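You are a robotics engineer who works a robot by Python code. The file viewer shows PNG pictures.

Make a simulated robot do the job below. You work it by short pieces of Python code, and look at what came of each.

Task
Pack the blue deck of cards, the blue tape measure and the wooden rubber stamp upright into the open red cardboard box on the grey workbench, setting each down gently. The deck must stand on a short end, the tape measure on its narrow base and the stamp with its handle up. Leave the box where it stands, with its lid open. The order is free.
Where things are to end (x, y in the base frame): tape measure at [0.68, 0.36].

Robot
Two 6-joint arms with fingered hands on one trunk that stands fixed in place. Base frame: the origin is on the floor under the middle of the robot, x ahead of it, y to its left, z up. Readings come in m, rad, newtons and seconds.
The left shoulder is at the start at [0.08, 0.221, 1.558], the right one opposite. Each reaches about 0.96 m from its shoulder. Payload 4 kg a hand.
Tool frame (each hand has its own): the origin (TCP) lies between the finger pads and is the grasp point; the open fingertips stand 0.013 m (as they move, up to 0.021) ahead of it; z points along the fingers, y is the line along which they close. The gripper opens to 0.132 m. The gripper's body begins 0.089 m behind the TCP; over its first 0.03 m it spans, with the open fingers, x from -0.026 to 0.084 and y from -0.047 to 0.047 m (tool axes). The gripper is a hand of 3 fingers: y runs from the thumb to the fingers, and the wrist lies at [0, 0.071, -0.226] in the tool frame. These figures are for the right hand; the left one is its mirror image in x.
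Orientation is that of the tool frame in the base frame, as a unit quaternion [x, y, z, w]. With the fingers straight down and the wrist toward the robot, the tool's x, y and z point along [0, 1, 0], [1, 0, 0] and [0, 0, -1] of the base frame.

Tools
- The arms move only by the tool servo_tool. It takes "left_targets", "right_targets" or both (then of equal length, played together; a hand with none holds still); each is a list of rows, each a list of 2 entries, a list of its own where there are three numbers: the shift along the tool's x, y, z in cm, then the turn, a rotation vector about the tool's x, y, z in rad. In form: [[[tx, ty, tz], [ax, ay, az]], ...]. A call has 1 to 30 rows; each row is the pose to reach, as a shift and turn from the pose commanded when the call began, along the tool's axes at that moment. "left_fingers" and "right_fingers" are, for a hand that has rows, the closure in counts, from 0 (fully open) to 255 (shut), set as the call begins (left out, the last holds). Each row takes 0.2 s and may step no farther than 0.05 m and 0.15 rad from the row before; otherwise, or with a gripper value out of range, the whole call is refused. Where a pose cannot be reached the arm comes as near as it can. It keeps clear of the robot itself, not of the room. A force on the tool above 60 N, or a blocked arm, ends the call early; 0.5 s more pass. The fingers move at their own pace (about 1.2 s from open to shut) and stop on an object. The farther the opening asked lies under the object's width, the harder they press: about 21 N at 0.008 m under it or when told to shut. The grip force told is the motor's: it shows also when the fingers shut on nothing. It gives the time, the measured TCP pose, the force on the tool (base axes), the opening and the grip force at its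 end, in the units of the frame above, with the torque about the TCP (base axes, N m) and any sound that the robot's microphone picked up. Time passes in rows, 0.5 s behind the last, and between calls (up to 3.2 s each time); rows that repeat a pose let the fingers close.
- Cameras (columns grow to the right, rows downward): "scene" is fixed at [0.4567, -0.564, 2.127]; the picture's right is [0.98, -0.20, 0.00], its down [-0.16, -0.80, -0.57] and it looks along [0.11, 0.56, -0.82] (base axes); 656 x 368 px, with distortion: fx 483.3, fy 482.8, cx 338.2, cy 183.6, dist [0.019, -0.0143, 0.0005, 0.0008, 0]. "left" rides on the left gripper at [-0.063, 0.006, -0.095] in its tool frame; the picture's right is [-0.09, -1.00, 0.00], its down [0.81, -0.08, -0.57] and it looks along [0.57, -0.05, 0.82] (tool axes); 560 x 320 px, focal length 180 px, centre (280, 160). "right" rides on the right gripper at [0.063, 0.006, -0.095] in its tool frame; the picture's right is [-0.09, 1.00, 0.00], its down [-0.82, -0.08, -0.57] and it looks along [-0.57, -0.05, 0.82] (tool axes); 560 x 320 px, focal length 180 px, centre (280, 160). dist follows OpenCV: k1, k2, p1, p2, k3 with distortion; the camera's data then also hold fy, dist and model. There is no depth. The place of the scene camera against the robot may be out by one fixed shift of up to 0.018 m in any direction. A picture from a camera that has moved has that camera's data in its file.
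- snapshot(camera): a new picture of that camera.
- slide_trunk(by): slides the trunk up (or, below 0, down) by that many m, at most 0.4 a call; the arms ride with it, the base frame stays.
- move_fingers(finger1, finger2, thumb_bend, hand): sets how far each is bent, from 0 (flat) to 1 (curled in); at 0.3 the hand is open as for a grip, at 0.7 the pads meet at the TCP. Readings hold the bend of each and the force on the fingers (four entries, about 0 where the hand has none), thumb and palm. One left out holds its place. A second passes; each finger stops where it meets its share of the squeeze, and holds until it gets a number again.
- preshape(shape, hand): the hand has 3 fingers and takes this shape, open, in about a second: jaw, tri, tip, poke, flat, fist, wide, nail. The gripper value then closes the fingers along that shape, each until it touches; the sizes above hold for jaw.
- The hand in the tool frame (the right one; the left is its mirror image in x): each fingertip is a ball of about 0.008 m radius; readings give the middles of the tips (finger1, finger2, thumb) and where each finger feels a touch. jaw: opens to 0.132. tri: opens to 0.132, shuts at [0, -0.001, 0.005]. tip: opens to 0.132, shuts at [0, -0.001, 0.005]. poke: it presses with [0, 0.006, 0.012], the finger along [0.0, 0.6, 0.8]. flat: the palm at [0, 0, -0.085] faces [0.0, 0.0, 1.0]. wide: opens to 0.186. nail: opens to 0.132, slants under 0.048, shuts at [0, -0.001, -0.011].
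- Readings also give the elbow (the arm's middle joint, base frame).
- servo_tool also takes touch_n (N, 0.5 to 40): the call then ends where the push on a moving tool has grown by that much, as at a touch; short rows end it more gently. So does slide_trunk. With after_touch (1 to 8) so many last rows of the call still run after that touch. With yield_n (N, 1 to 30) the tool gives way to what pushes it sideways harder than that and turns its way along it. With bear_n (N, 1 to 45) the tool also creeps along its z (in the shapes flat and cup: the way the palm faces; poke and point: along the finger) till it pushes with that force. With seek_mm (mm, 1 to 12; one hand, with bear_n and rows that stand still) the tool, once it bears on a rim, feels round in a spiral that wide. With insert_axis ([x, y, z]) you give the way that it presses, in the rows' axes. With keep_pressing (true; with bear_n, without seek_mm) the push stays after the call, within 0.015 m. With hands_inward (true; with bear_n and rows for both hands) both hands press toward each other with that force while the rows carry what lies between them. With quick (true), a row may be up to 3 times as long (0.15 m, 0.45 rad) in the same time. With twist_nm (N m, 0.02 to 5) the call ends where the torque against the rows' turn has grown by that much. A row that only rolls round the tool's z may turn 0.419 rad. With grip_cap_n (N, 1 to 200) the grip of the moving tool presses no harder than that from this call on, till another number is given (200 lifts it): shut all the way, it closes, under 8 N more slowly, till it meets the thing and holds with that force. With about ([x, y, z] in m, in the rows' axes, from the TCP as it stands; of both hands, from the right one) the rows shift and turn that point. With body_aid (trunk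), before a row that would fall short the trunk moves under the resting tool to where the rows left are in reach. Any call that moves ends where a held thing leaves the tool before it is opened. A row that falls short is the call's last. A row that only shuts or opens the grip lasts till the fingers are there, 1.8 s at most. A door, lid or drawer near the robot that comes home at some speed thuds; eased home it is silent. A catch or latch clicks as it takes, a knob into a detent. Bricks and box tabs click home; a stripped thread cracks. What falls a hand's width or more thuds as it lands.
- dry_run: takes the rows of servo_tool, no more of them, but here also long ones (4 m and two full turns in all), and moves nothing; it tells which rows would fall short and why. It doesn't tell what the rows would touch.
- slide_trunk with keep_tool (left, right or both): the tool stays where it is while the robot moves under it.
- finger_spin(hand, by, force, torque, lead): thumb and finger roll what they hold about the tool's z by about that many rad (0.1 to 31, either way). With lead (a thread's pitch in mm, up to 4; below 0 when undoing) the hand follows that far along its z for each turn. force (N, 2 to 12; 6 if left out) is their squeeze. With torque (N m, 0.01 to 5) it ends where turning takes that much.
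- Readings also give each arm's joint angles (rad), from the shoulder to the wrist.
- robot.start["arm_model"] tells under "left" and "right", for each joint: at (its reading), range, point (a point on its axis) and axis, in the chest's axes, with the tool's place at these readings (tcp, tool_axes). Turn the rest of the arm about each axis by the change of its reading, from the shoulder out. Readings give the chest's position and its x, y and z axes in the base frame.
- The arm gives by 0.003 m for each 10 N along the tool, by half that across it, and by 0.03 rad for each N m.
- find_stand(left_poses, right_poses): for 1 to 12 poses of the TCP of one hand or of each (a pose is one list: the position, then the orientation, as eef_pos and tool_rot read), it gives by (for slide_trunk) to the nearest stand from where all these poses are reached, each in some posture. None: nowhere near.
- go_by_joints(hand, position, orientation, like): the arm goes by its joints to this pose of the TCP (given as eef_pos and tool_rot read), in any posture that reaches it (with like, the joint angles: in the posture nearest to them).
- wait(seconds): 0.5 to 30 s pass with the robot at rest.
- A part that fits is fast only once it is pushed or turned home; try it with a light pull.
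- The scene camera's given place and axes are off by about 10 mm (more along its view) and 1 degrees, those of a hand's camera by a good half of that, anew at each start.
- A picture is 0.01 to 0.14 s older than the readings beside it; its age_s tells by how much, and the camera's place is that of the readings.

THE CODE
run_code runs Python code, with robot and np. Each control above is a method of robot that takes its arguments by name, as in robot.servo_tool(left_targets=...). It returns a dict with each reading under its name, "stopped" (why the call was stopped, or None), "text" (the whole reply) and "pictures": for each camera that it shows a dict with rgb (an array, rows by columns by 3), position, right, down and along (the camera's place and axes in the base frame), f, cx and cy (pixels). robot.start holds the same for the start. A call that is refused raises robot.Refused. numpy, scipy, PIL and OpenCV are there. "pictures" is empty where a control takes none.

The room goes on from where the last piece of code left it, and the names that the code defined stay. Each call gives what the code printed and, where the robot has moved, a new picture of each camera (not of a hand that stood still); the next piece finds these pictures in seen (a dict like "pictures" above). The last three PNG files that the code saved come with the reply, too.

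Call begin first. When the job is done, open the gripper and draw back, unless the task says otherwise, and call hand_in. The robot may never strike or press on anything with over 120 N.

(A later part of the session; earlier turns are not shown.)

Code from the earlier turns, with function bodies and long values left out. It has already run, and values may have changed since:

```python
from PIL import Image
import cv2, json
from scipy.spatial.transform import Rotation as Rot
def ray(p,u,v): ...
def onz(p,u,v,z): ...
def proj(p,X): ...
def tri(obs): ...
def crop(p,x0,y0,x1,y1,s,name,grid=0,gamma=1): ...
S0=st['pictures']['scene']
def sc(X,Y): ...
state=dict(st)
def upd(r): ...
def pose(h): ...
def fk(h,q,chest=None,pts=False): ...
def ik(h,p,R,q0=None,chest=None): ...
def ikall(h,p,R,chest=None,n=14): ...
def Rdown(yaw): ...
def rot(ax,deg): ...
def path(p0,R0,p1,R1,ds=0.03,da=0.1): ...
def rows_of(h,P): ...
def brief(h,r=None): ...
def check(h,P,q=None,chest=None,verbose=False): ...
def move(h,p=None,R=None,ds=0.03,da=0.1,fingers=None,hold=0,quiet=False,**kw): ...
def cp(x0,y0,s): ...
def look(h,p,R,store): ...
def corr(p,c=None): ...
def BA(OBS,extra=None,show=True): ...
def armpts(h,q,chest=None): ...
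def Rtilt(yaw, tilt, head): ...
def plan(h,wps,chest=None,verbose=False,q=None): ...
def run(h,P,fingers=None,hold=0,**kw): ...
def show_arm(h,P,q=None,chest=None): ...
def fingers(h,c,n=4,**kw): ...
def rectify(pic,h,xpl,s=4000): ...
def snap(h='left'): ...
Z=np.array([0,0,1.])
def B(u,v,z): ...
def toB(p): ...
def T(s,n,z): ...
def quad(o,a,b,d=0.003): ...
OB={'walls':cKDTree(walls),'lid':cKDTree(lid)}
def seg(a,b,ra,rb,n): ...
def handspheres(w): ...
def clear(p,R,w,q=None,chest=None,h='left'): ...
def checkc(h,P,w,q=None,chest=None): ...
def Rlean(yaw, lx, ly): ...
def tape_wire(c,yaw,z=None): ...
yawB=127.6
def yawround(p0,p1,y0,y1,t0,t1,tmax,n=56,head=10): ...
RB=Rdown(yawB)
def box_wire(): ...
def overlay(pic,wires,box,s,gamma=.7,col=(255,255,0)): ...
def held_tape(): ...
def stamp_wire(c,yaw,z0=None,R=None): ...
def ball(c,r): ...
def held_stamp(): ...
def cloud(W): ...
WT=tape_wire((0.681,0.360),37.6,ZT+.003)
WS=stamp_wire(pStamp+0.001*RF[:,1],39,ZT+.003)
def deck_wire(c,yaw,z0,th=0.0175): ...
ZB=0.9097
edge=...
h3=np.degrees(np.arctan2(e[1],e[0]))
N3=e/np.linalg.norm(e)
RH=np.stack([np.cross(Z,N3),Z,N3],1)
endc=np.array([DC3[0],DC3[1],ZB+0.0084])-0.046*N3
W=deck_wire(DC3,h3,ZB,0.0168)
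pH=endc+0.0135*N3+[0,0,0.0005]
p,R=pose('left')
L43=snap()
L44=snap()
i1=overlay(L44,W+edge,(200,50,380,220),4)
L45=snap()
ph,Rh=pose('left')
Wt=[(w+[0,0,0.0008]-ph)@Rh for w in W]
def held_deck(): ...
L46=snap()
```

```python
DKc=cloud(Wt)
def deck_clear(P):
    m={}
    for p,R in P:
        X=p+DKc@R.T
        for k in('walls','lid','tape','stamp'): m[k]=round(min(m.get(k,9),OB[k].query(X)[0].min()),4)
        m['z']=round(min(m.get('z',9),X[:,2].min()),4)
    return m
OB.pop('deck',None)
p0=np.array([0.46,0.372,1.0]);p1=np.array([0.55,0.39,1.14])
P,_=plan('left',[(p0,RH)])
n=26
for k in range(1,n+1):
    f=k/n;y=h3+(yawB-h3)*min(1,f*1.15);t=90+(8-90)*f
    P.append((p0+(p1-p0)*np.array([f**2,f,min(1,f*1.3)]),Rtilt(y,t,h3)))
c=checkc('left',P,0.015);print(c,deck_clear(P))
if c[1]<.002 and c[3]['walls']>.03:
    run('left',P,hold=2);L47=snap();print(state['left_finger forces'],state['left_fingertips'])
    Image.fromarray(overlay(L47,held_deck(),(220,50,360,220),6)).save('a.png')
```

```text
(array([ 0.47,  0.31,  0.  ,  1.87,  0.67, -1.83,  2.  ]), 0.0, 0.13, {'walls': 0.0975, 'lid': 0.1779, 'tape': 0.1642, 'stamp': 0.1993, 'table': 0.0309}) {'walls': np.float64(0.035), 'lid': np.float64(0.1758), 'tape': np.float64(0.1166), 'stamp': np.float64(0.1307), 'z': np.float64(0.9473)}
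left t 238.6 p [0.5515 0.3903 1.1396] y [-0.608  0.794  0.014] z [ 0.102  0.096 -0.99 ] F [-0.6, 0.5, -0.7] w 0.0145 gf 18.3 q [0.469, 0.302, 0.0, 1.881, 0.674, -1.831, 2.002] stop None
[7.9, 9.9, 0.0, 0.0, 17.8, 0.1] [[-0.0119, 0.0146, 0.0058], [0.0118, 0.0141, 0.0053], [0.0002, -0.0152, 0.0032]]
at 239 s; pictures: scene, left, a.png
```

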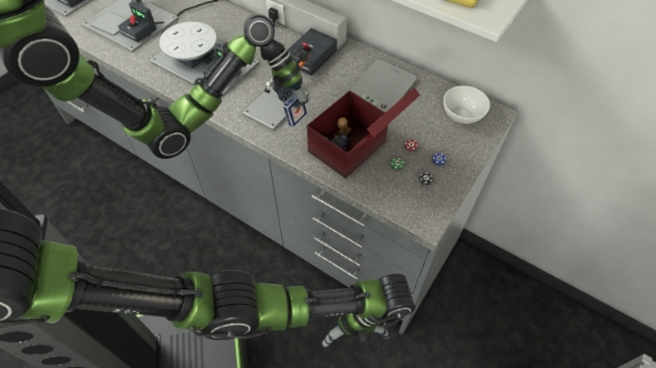

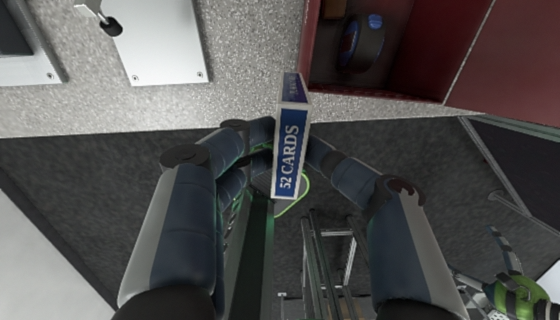

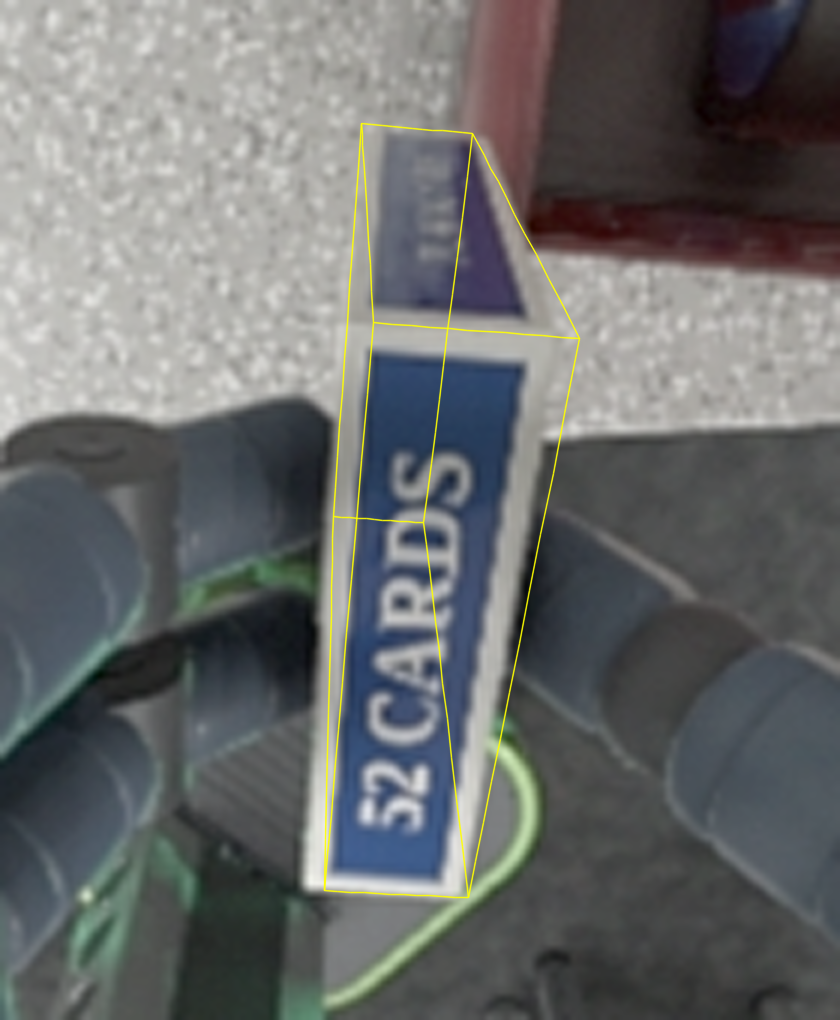

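```python
uD,vD=0.051,0.004
P,_=plan('left',[([0.62,0.42,1.15],Rdown(yawB)),(B(uD,vD,1.145),Rdown(yawB))]);c=checkc('left',P,0.015);print(c,deck_clear(P))
assert c[1]<.002
run('left',P,hold=2)
print(checkc('left',path(B(uD,vD,1.145),RB,B(uD,vD,0.991),RB),0.03))
L48=snap()
crop(L48,250,55,340,210,7,'a.png',10,.7);crop(L45,250,55,340,210,7,'b.png',10,.7)
Image.fromarray(np.hstack([np.array(Image.open('a.png')),np.array(Image.open('b.png'))])).save('a.png')
Image.fromarray(overlay(L48,box_wire()+WS+WT,(0,0,560,320),2,.6)).save('b.png')
```

```text
(array([ 0.38,  1.  ,  0.  ,  0.68,  0.67, -1.47,  1.85]), 0.0, 0.23, {'walls': 0.0961, 'lid': 0.0684, 'tape': 0.1606, 'stamp': 0.1455, 'table': 0.2221}) {'walls': np.float64(0.0318), 'lid': np.float64(0.0725), 'tape': np.float64(0.092), 'stamp': np.float64(0.0799), 'z': np.float64(1.0613)}
left t 241.2 p [0.7574 0.417  1.1452] y [-0.615  0.789  0.006] z [-0.002  0.006 -1.   ] F [0.7, -0.2, -1.1] w 0.0146 gf 17.9 q [0.377, 0.981, 0.0, 0.712, 0.661, -1.484, 1.864] stop None
(array([ 0.37,  1.01,  0.  ,  0.21,  0.76, -1.08,  1.53]), 0.0275, 0.25, {'walls': 0.0123, 'lid': 0.0123, 'tape': 0.0495, 'stamp': 0.0113, 'table': 0.071})
at 241 s; pictures: scene, left, a.png, b.png
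```

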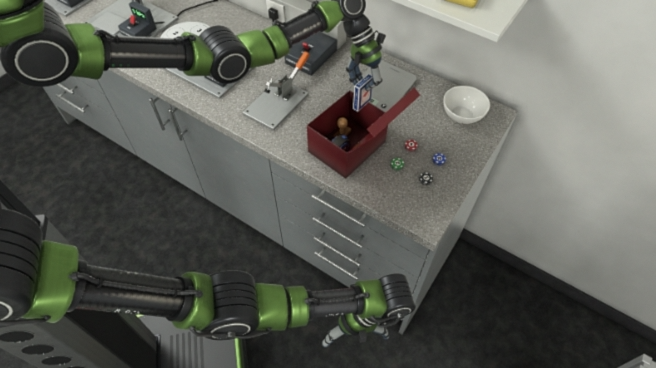

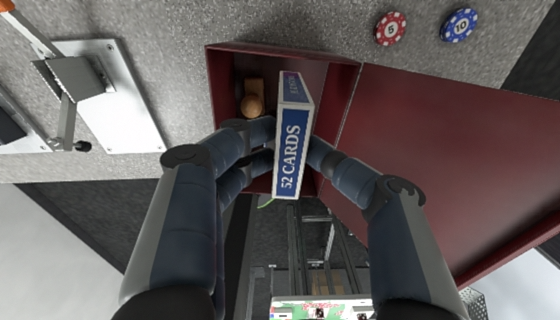

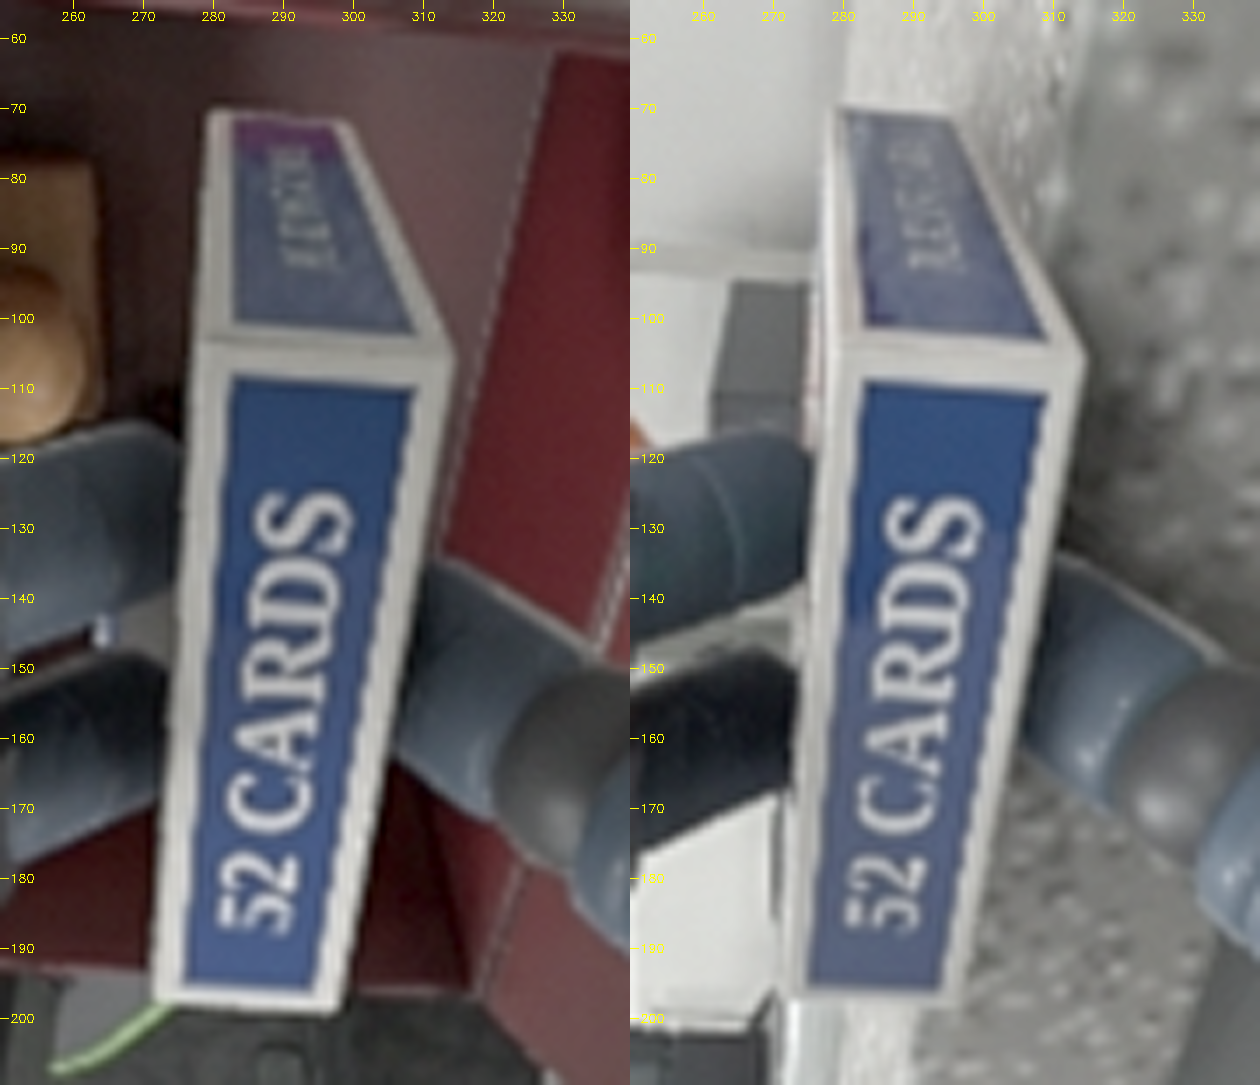

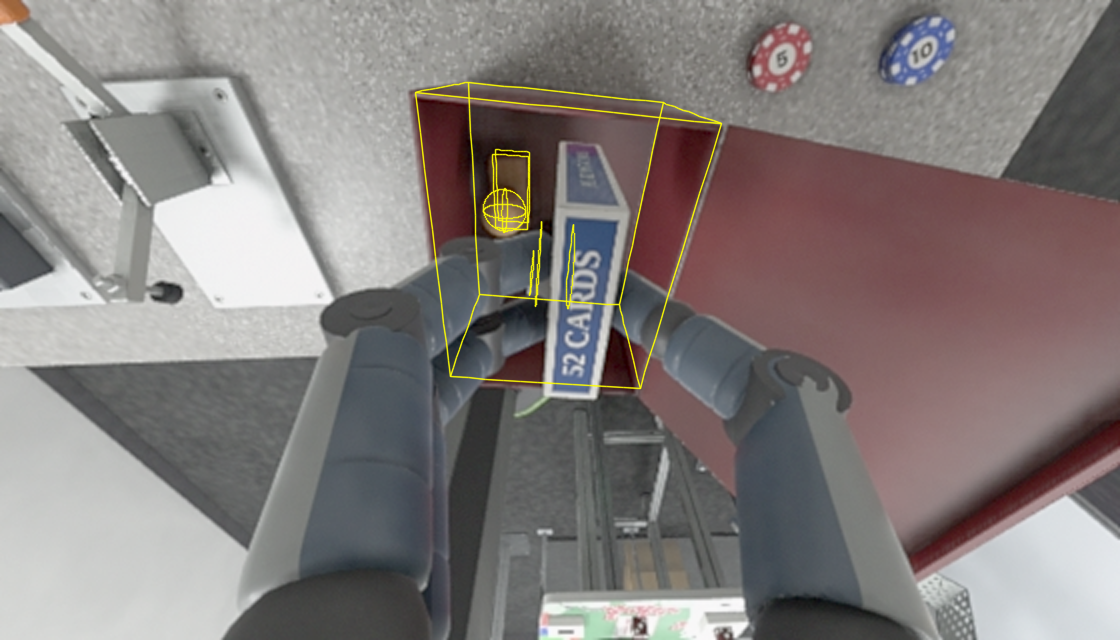

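```python
r=upd(robot.slide_trunk(by=-0.11,keep_tool='left'));brief('left',r)
a=np.array([0.022,-0.024,1.]);a/=np.linalg.norm(a);ax=np.cross(a,Z);Rc=Rot.from_rotvec(ax/np.linalg.norm(ax)*np.arcsin(np.linalg.norm(ax))).as_matrix()
RK=RB@Rc;print(RK@a)
Rin=Rc.T;piv=np.array([0,0,0.005])
Wt0=Wt
Wt=[(w-piv)@Rin.T+piv for w in Wt0];DKc=cloud(Wt)
below=-(DKc@RK.T)[:,2].min();zK=ZB+0.003+below;print(below,zK)
uD,vD=0.051,0.005
P=path(*pose('left'),B(uD,vD,1.13),RK)+path(B(uD,vD,1.13),RK,B(uD,vD,zK),RK)
c=checkc('left',P,0.03);print(c,deck_clear(P))
if c[1]<.002:
    move('left',B(uD,vD,1.12),RK,ds=0.01,hold=1)
    r=move('left',B(uD,vD,1.06),RK,ds=0.008,hold=1,touch_n=2.5);L49=snap()
    if not r['stopped']: r=move('left',B(uD,vD,zK+0.012),RK,ds=0.008,hold=2,touch_n=2.5)
    L50=snap();print(toB(pose('left')[0]))
    Image.fromarray(overlay(L50,box_wire()+WS+WT+held_deck(),(0,0,560,320),2.5,.6)).save('a.png')
```

```text
left t 243.4 p [0.7576 0.4159 1.1461] y [-0.613  0.79   0.005] z [-0.     0.006 -1.   ] F [-1.0, 0.0, -0.1] w 0.0146 gf 18.0 q [0.377, 1.051, 0.0, 0.901, 0.665, -1.684, 2.023] stop None
[ 0.  0. -1.]
0.07923001659464572 0.9919300165946456
(array([ 0.37,  1.  ,  0.  ,  0.55,  0.65, -1.36,  1.77]), 0.0, 0.11, {'walls': 0.0102, 'lid': 0.0102, 'tape': 0.0501, 'stamp': 0.0127, 'table': 0.0714}) {'walls': np.float64(0.0128), 'lid': np.float64(0.0641), 'tape': np.float64(0.026), 'stamp': np.float64(0.0221), 'z': np.float64(0.9127)}
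left t 245.2 p [0.7565 0.4144 1.1183] y [-0.613  0.79   0.022] z [ 0.004  0.031 -1.   ] F [0.1, -0.3, -0.9] w 0.0146 gf 17.5 q [0.367, 1.007, 0.0, 0.913, 0.639, -1.649, 1.997] stop None
left t 248.0 p [0.7564 0.4124 1.0608] y [-0.607  0.795  0.026] z [-0.002  0.031 -1.   ] F [-0.4, 0.0, -1.4] w 0.0146 gf 18.0 q [0.365, 0.969, 0.0, 0.817, 0.639, -1.548, 1.913] stop None
left t 251.0 p [0.7557 0.4121 1.0041] y [-0.613  0.789  0.031] z [ 0.001  0.04  -0.999] F [0.0, -0.4, -0.7] w 0.0145 gf 17.5 q [0.363, 0.955, 0.0, 0.681, 0.637, -1.421, 1.829] stop None
[0.049  0.0054 1.0041]
at 251 s; pictures: scene, right, left, a.png
```

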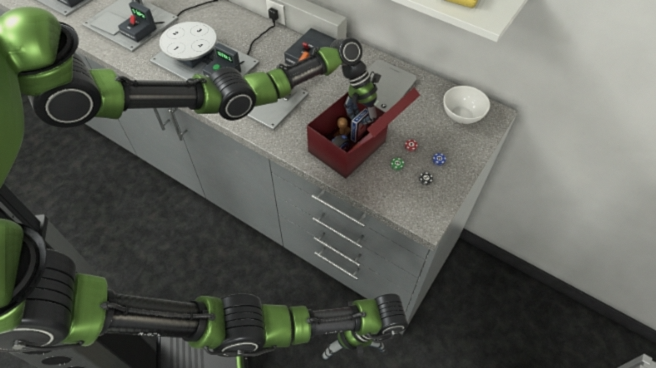

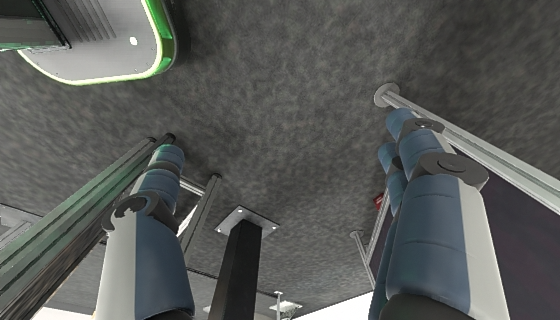

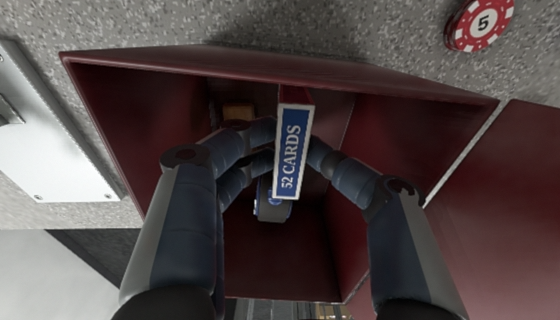

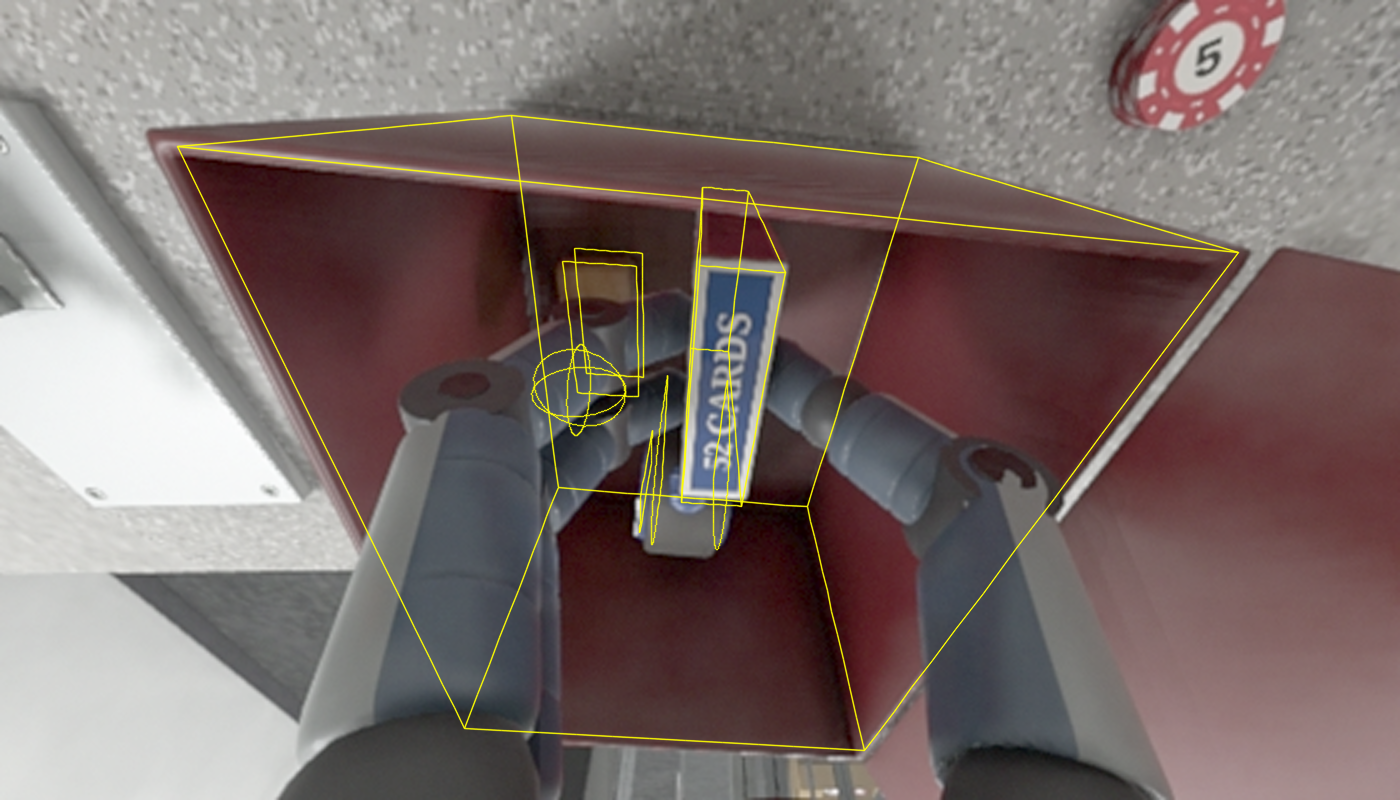

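```python
r=move('left',B(uD,vD,zK-0.006),RK,ds=0.0008,touch_n=2.5)
r=upd(robot.wait(seconds=1));brief('left',r);print(state['left_finger forces'],toB(pose('left')[0]),state['left_torque'])
L51=snap()
Image.fromarray(np.hstack([overlay(x,[],(240,70,340,210),6,.6) for x in(L50,L51)])).save('a.png')
```

```text
left t 254.9 p [0.758  0.4151 0.9946] y [-0.613  0.79   0.016] z [ 0.006  0.025 -1.   ] F [0.0, -0.6, -0.3] w 0.0146 gf 17.6 q [0.368, 0.979, 0.0, 0.599, 0.656, -1.377, 1.789] stop stopped in row 17 (left hand): the force on the tool changed by as much as was asked; the commanded pose now lies on the row's line, as far along as the tool got
left t 255.9 p [0.758  0.4151 0.9946] y [-0.613  0.79   0.016] z [ 0.006  0.025 -1.   ] F [0.5, -0.8, -1.4] w 0.0146 gf 17.5 q [0.368, 0.979, 0.0, 0.599, 0.656, -1.377, 1.789] stop None
[8.2, 10.2, 0.0, 0.1, 18.2, 0.0] [0.0526 0.0044 0.9946] [0.01, 0.03, 0.0]
at 256 s; pictures: scene, left, a.png
```

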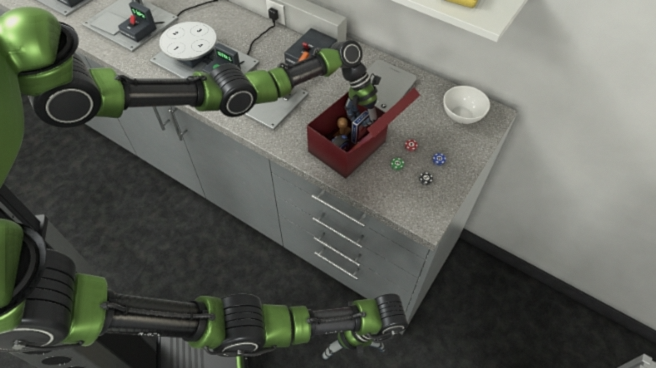

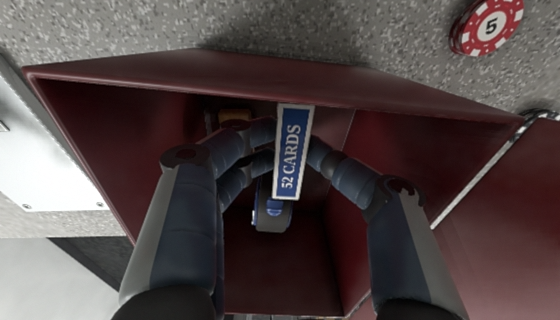

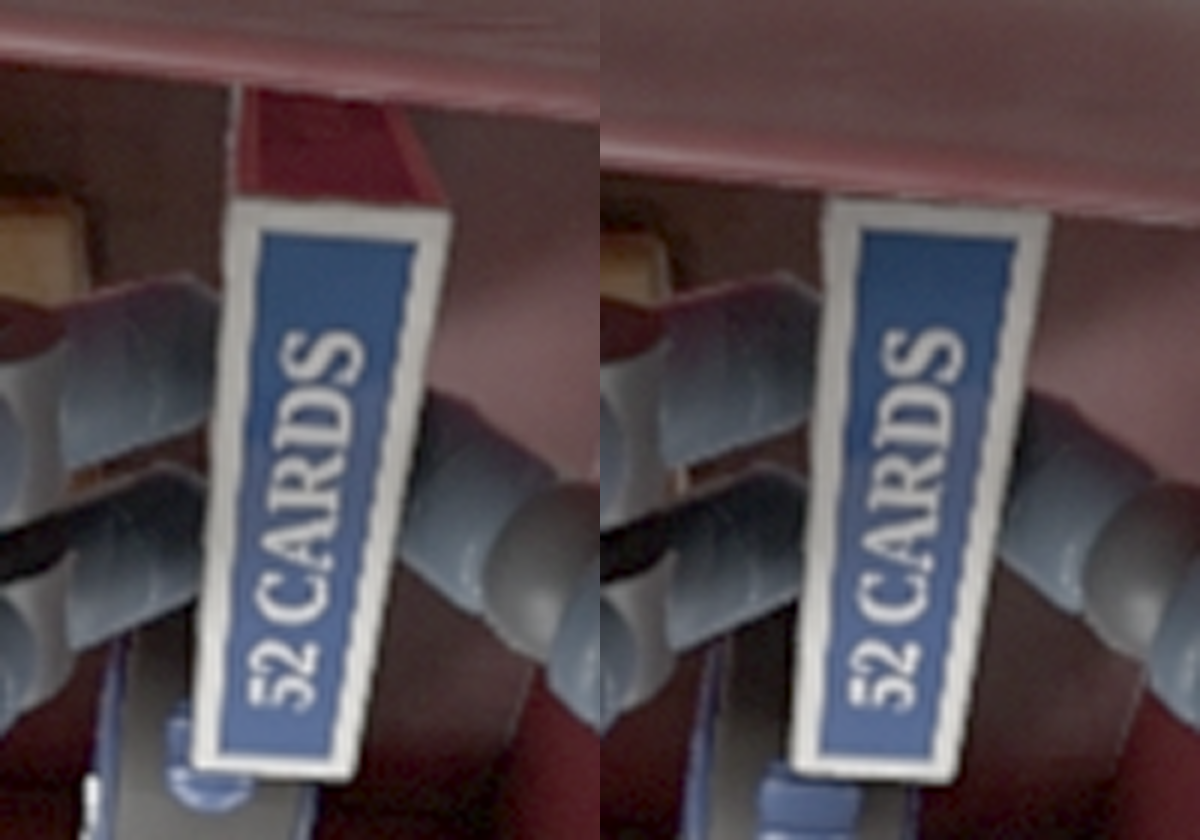

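```python
for i in range(6):
    r=upd(robot.servo_tool(left_targets=[[[0,0,0.06],[0,0,0]]]*5));brief('left',r)
    if state['left_force'][2]>0.6: break
L52=snap()
Image.fromarray(np.hstack([overlay(x,[],(240,70,340,210),6,.6) for x in(L51,L52)])).save('a.png')
```

```text
left t 256.9 p [0.758  0.4149 0.9945] y [-0.613  0.79   0.016] z [ 0.008  0.026 -1.   ] F [1.3, 0.9, 1.7] w 0.0146 gf 18.1 q [0.368, 0.979, 0.0, 0.597, 0.656, -1.375, 1.789] stop None
at 257 s; pictures: scene, a.png
```

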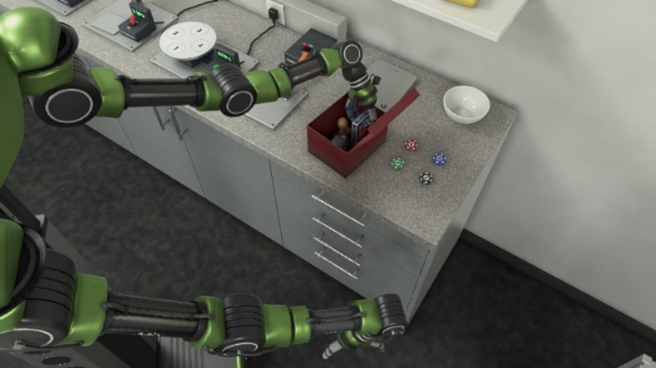

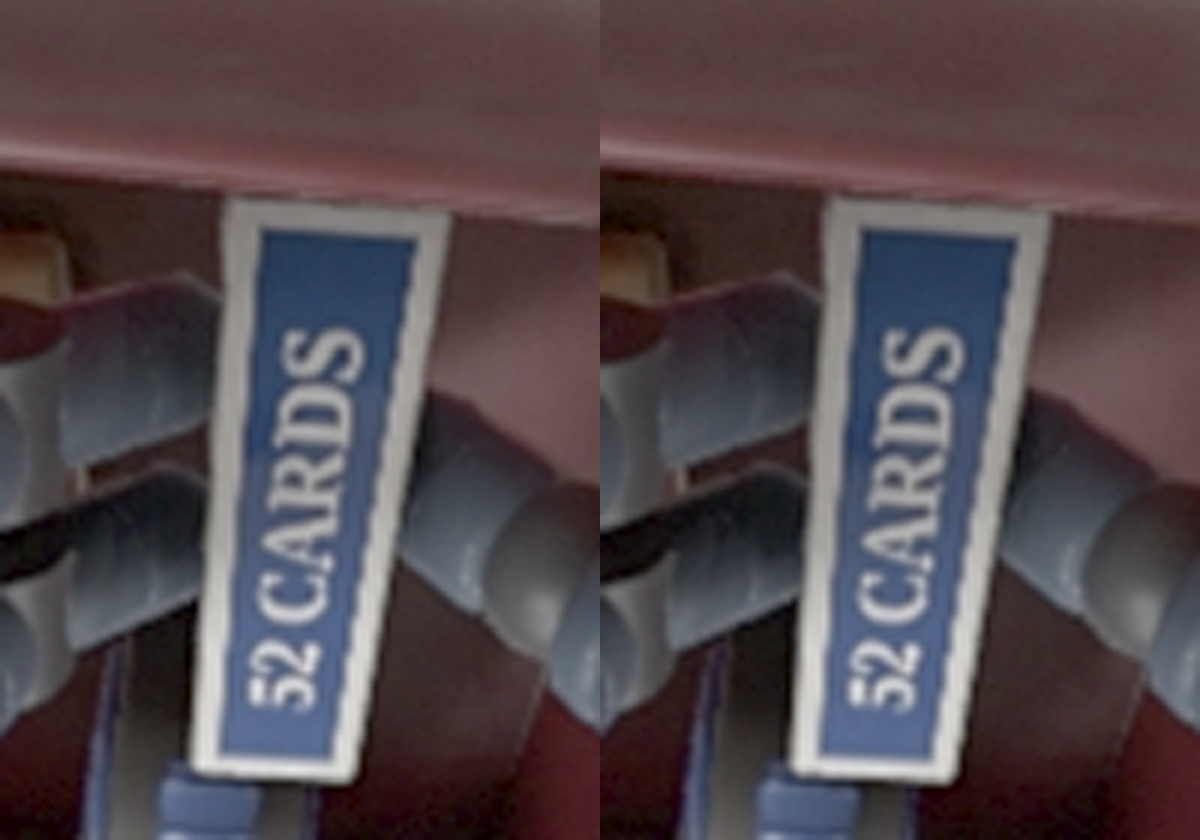

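```python
fingers('left',255,n=3,grip_cap_n=6)
fingers('left',255,n=3,grip_cap_n=2)
fingers('left',214,n=5)
L53=snap()
fingers('left',196,n=5)
L54=snap()
Image.fromarray(np.hstack([overlay(x,[],(240,70,340,210),6,.6) for x in(L53,L54)])).save('a.png')
```

```text
255 w 0.014 gf 6.3 [[-0.0119, 0.0146, 0.0058], [0.0123, 0.0136, 0.0047], [0.0, -0.0175, 0.004]] [3.4, 3.8, 0.1, 0.0, 6.9, 0.0] F [0.8, 1.1, 2.7] None
255 w 0.0141 gf 2.3 [[-0.0122, 0.0155, 0.0054], [0.0123, 0.0136, 0.0047], [0.0, -0.0175, 0.004]] [1.7, 2.1, 0.0, 0.0, 3.6, 0.0] F [0.9, 1.1, 2.4] None
214 w 0.0199 gf 0.1 [[-0.0122, 0.0195, 0.0053], [0.0121, 0.0194, 0.0058], [-0.0004, -0.0201, 0.0039]] [0.0, 0.0, 0.0, 0.1, 0.0, 0.1] F [-0.7, -0.2, -0.7] None
196 w 0.0292 gf 0.0 [[-0.012, 0.0229, 0.0054], [0.0122, 0.0231, 0.006], [-0.0002, -0.0249, 0.004]] [0.1, 0.0, 0.0, 0.1, 0.0, 0.0] F [-0.3, 0.8, 0.5] None
at 262 s; pictures: scene, left, a.png
```

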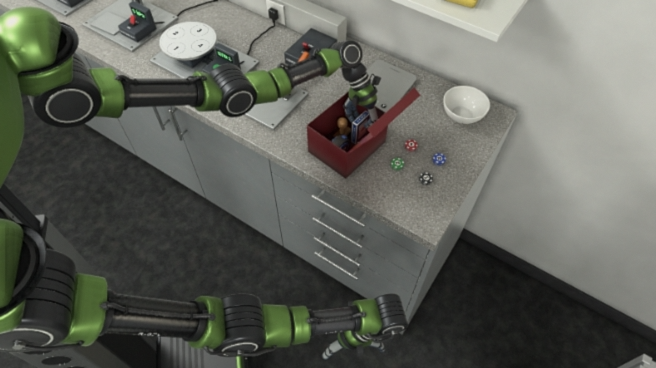

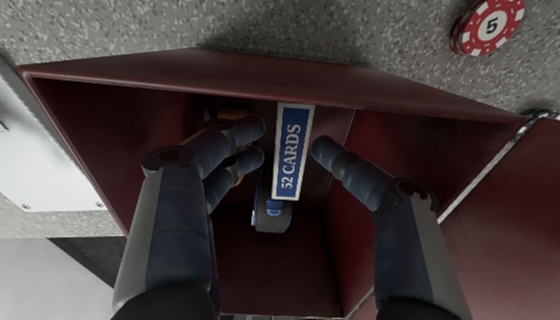

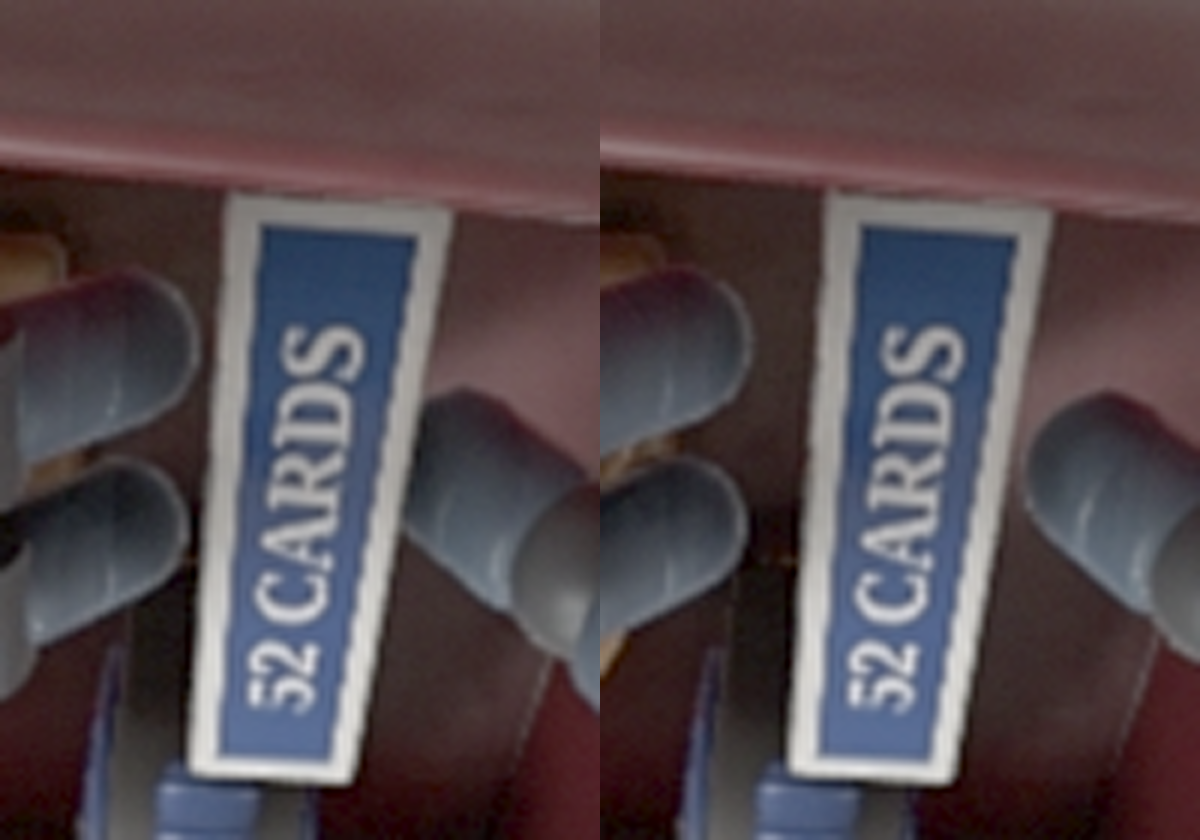

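```python
fingers('left',189,n=3)
p,R=pose('left');pDeck=p.copy()
move('left',p+[0,0,0.035],R,ds=0.003,touch_n=3)
move('left',p+[0,0,0.11],R,ds=0.01,hold=1)
move('left',B(0.045,-0.01,1.14),RB,ds=0.01,hold=2)
L55=snap();crop(L55,170,0,400,230,5,'a.png',0,.6)
```

```text
189 w 0.033 gf 0.1 [[-0.0122, 0.0252, 0.0062], [0.0123, 0.0253, 0.006], [-0.0001, -0.0264, 0.0049]] [0.0, 0.1, 0.0, 0.1, 0.0, 0.0] F [-0.2, 0.8, -0.9] None
left t 266.0 p [0.758  0.4147 1.0282] y [-0.613  0.79   0.016] z [ 0.006  0.025 -1.   ] F [0.4, 0.3, 0.3] w 0.033 gf 0.1 q [0.368, 0.963, 0.0, 0.731, 0.646, -1.47, 1.861] stop None
left t 268.0 p [0.7592 0.4144 1.1034] y [-0.613  0.79   0.016] z [ 0.008  0.026 -1.   ] F [-0.9, 0.9, -0.5] w 0.033 gf 0.0 q [0.367, 1.004, 0.0, 0.869, 0.642, -1.609, 1.969] stop None
left t 269.5 p [0.7441 0.4216 1.1402] y [-0.606  0.795  0.004] z [ 0.002  0.007 -1.   ] F [0.2, -0.1, -0.4] w 0.033 gf 0.1 q [0.391, 1.005, 0.0, 0.97, 0.674, -1.717, 2.019] stop None
at 269 s; pictures: scene, left, a.png
```

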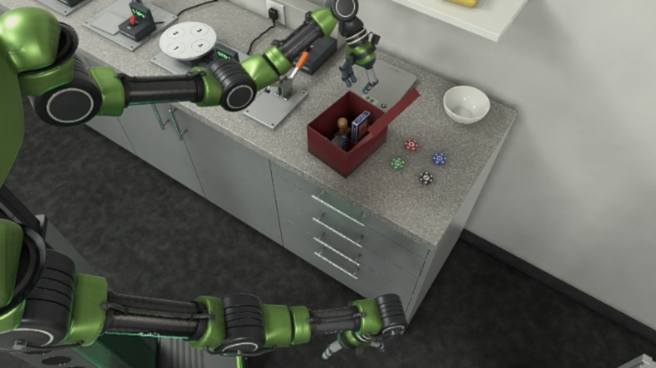

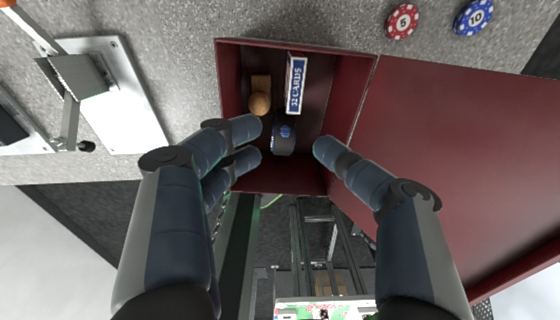

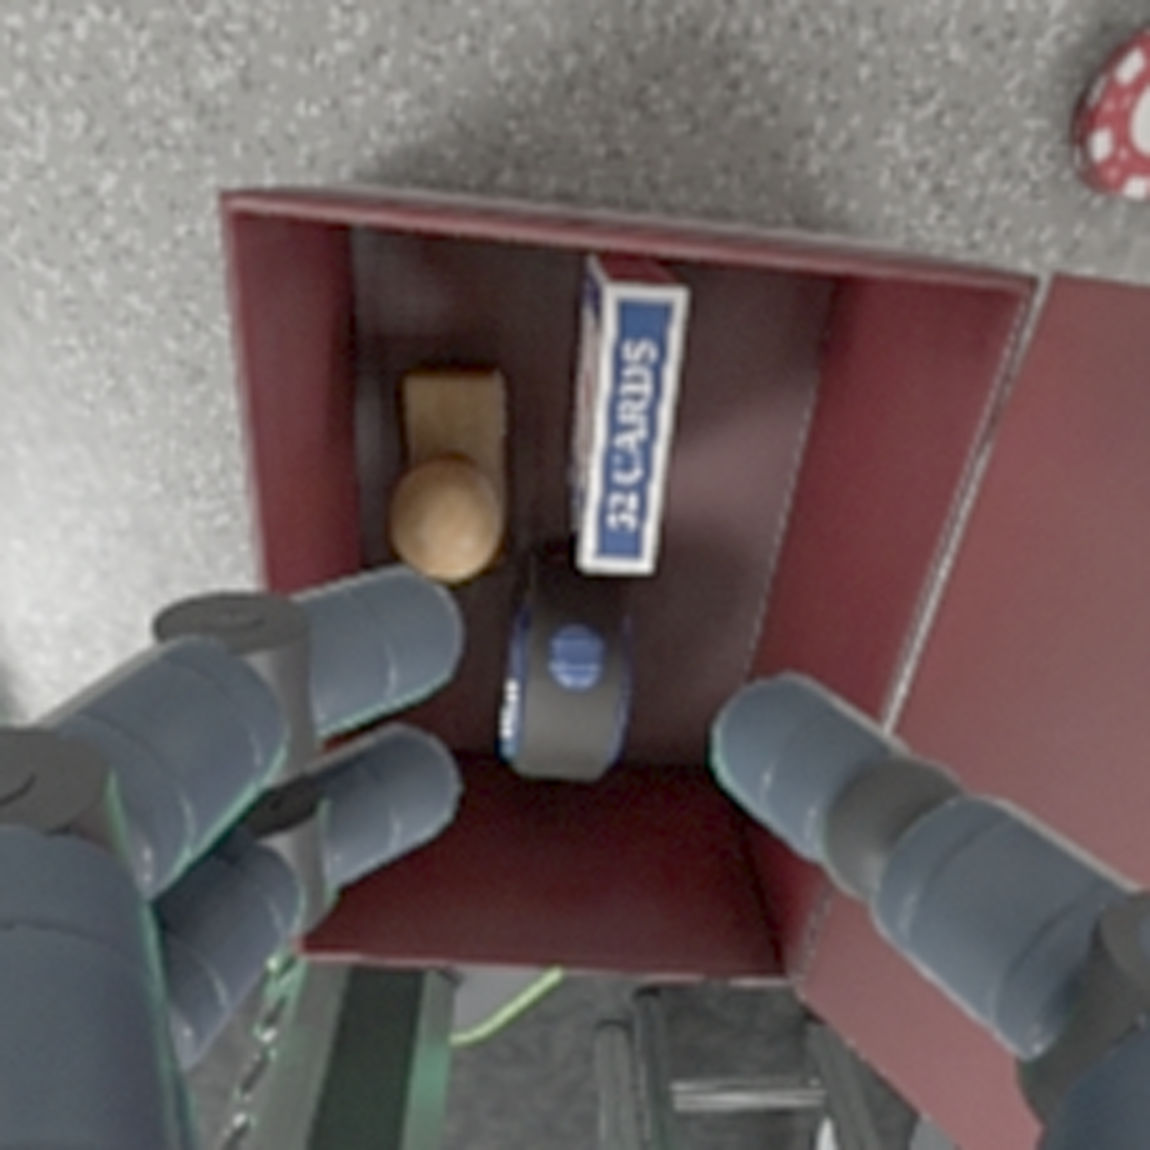

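```python
Image.fromarray(overlay(L55,tape_wire((0.68,0.36),37.6,ZB+.003),(240,90,330,180),8,.55)).save('b.png')
P,_=plan('left',[([0.64,0.40,1.17],Rtilt(125,15,20)),([0.52,0.30,1.16],Rtilt(120,35,20)),([0.46,0.20,1.12],Rtilt(110,40,0))]);c=checkc('left',P,0.13);print(c)
if c[1]<.002 and min(c[3].values())>.02:
    run('left',P);fingers('left',0,n=6,grip_cap_n=200)
r=upd(robot.wait(seconds=3));brief('left',r)
Sf=snap('scene')
Image.fromarray(np.hstack([cv2.resize((255*(x['rgb'][20:240,200:500]/255.)**.75).astype(np.uint8),None,fx=2.6,fy=2.6,interpolation=cv2.INTER_CUBIC) for x in (S0,Sf)])).save('a.png')
```

```text
(array([ 0.22, -0.22,  0.  ,  2.57,  0.83, -1.51,  1.77]), 0.0057, 0.24, {'walls': 0.1, 'lid': 0.0682, 'tape': 0.1711, 'stamp': 0.153, 'table': 0.2142})
left t 272.5 p [0.7441 0.4218 1.1401] y [-0.606  0.795  0.005] z [-0.     0.006 -1.   ] F [0.4, -0.7, 0.2] w 0.033 gf 0.1 q [0.393, 1.007, 0.0, 0.969, 0.674, -1.717, 2.019] stop None
at 272 s; pictures: scene, b.png, a.png
```

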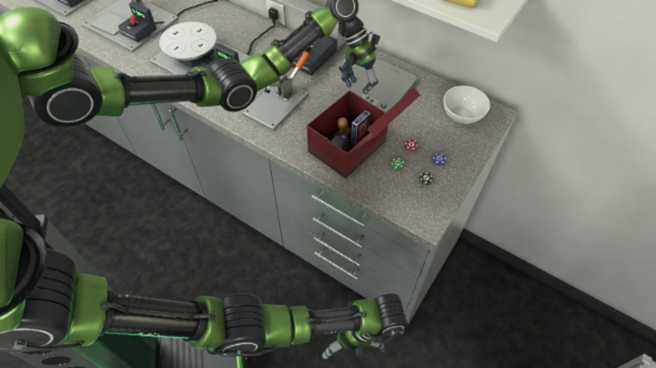

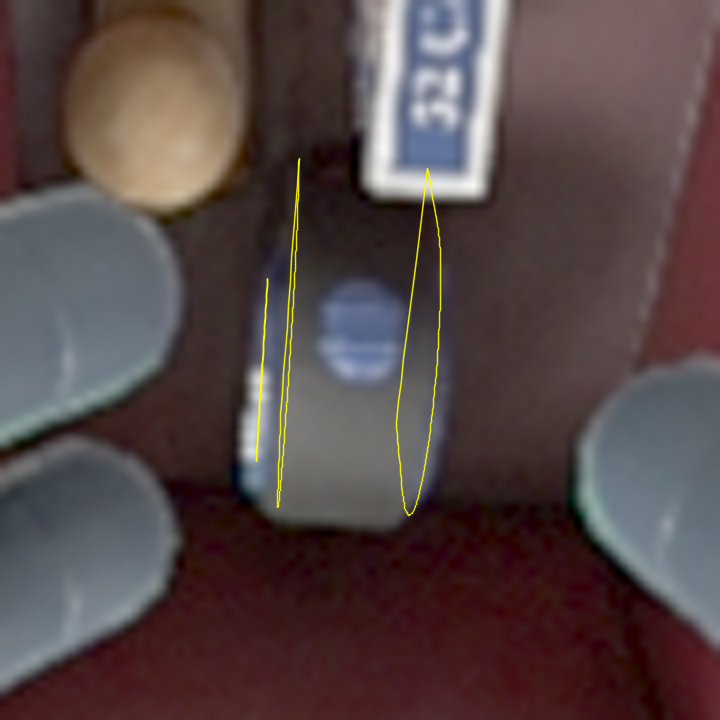

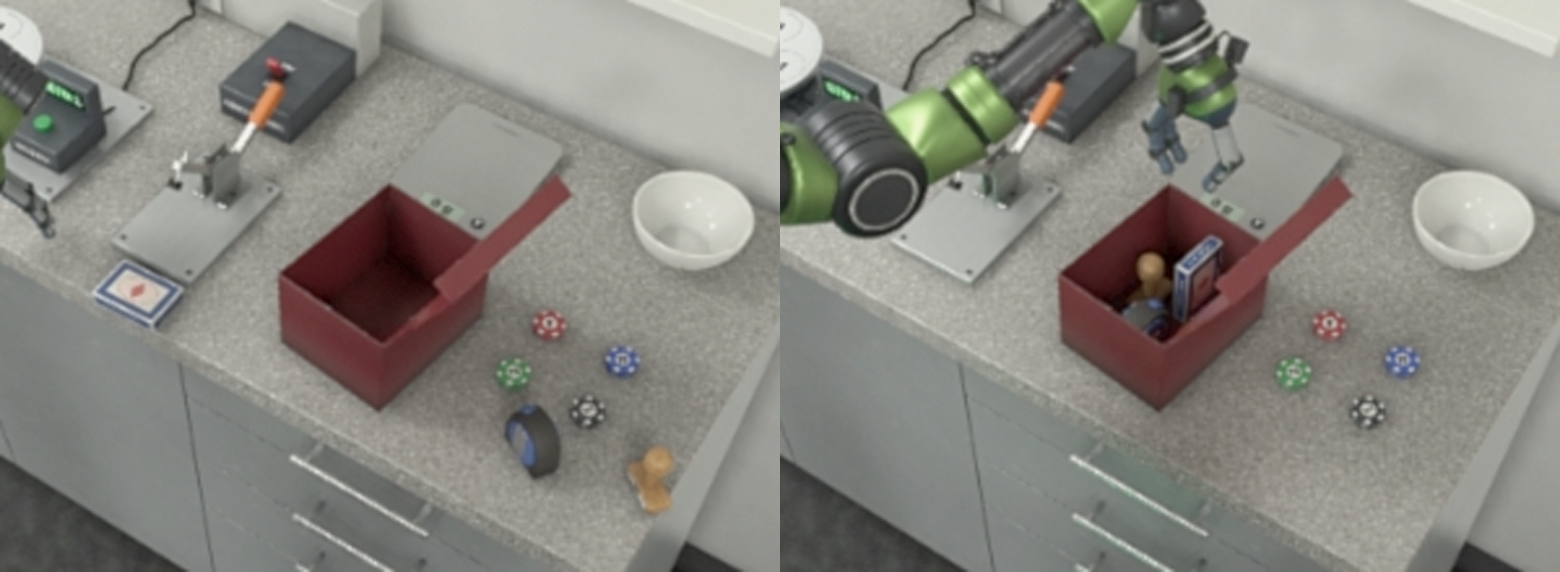

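```python
P,_=plan('left',[([0.64,0.40,1.17],Rtilt(125,15,20)),([0.55,0.28,1.15],Rtilt(120,28,20)),([0.54,0.14,1.10],Rtilt(110,28,0))]);c=checkc('left',P,0.13);print(c)
if c[1]<.002 and min(c[3].values())>.02:
    run('left',P);fingers('left',0,n=6,grip_cap_n=200)
    r=upd(robot.wait(seconds=3));brief('left',r);brief('right')
Sf=snap('scene')
Image.fromarray(np.hstack([cv2.resize((255*(x['rgb'][0:240,90:500]/255.)**.75).astype(np.uint8),None,fx=2,fy=2,interpolation=cv2.INTER_CUBIC) for x in (S0,Sf)])).save('a.png')
crop(Sf,295,70,425,190,7,'b.png',0,.6)
```

```text
(array([-0.04,  0.08,  0.  ,  2.3 ,  0.62, -1.59,  2.06]), 0.0, 0.23, {'walls': 0.1, 'lid': 0.0682, 'tape': 0.171, 'stamp': 0.153, 'table': 0.1997})
left t 276.7 p [0.5412 0.1394 1.0994] y [-0.306  0.938 -0.163] z [ 0.466 -0.002 -0.885] F [0.0, 0.7, 0.9] w 0.0327 gf 0.1 q [-0.045, 0.084, 0.0, 2.306, 0.616, -1.59, 2.075] stop None
0 w 0.1319 gf 0.0 [[-0.0119, 0.0741, 0.0062], [0.0128, 0.0748, 0.0054], [0.0004, -0.0754, 0.0047]] [0.0, 0.0, 0.0, 0.0, 0.1, 0.0] F [-0.7, 0.1, 0.3] None
left t 282.0 p [0.5415 0.1396 1.0997] y [-0.306  0.938 -0.163] z [ 0.466 -0.002 -0.885] F [-0.3, 0.1, 0.0] w 0.1319 gf 0.0 q [-0.045, 0.086, 0.0, 2.304, 0.616, -1.59, 2.075] stop None
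right t 282.0 p [ 0.5995 -0.2196  0.823 ] y [ 1.    -0.001 -0.001] z [-0.001 -0.001 -1.   ] F [0.9, 0.4, 0.5] w 0.1321 gf 0.0 q [-0.002, 0.679, 0.0, 0.653, 0.0, -2.028, 0.002] stop None
at 282 s; pictures: scene, left, a.png, b.png
```

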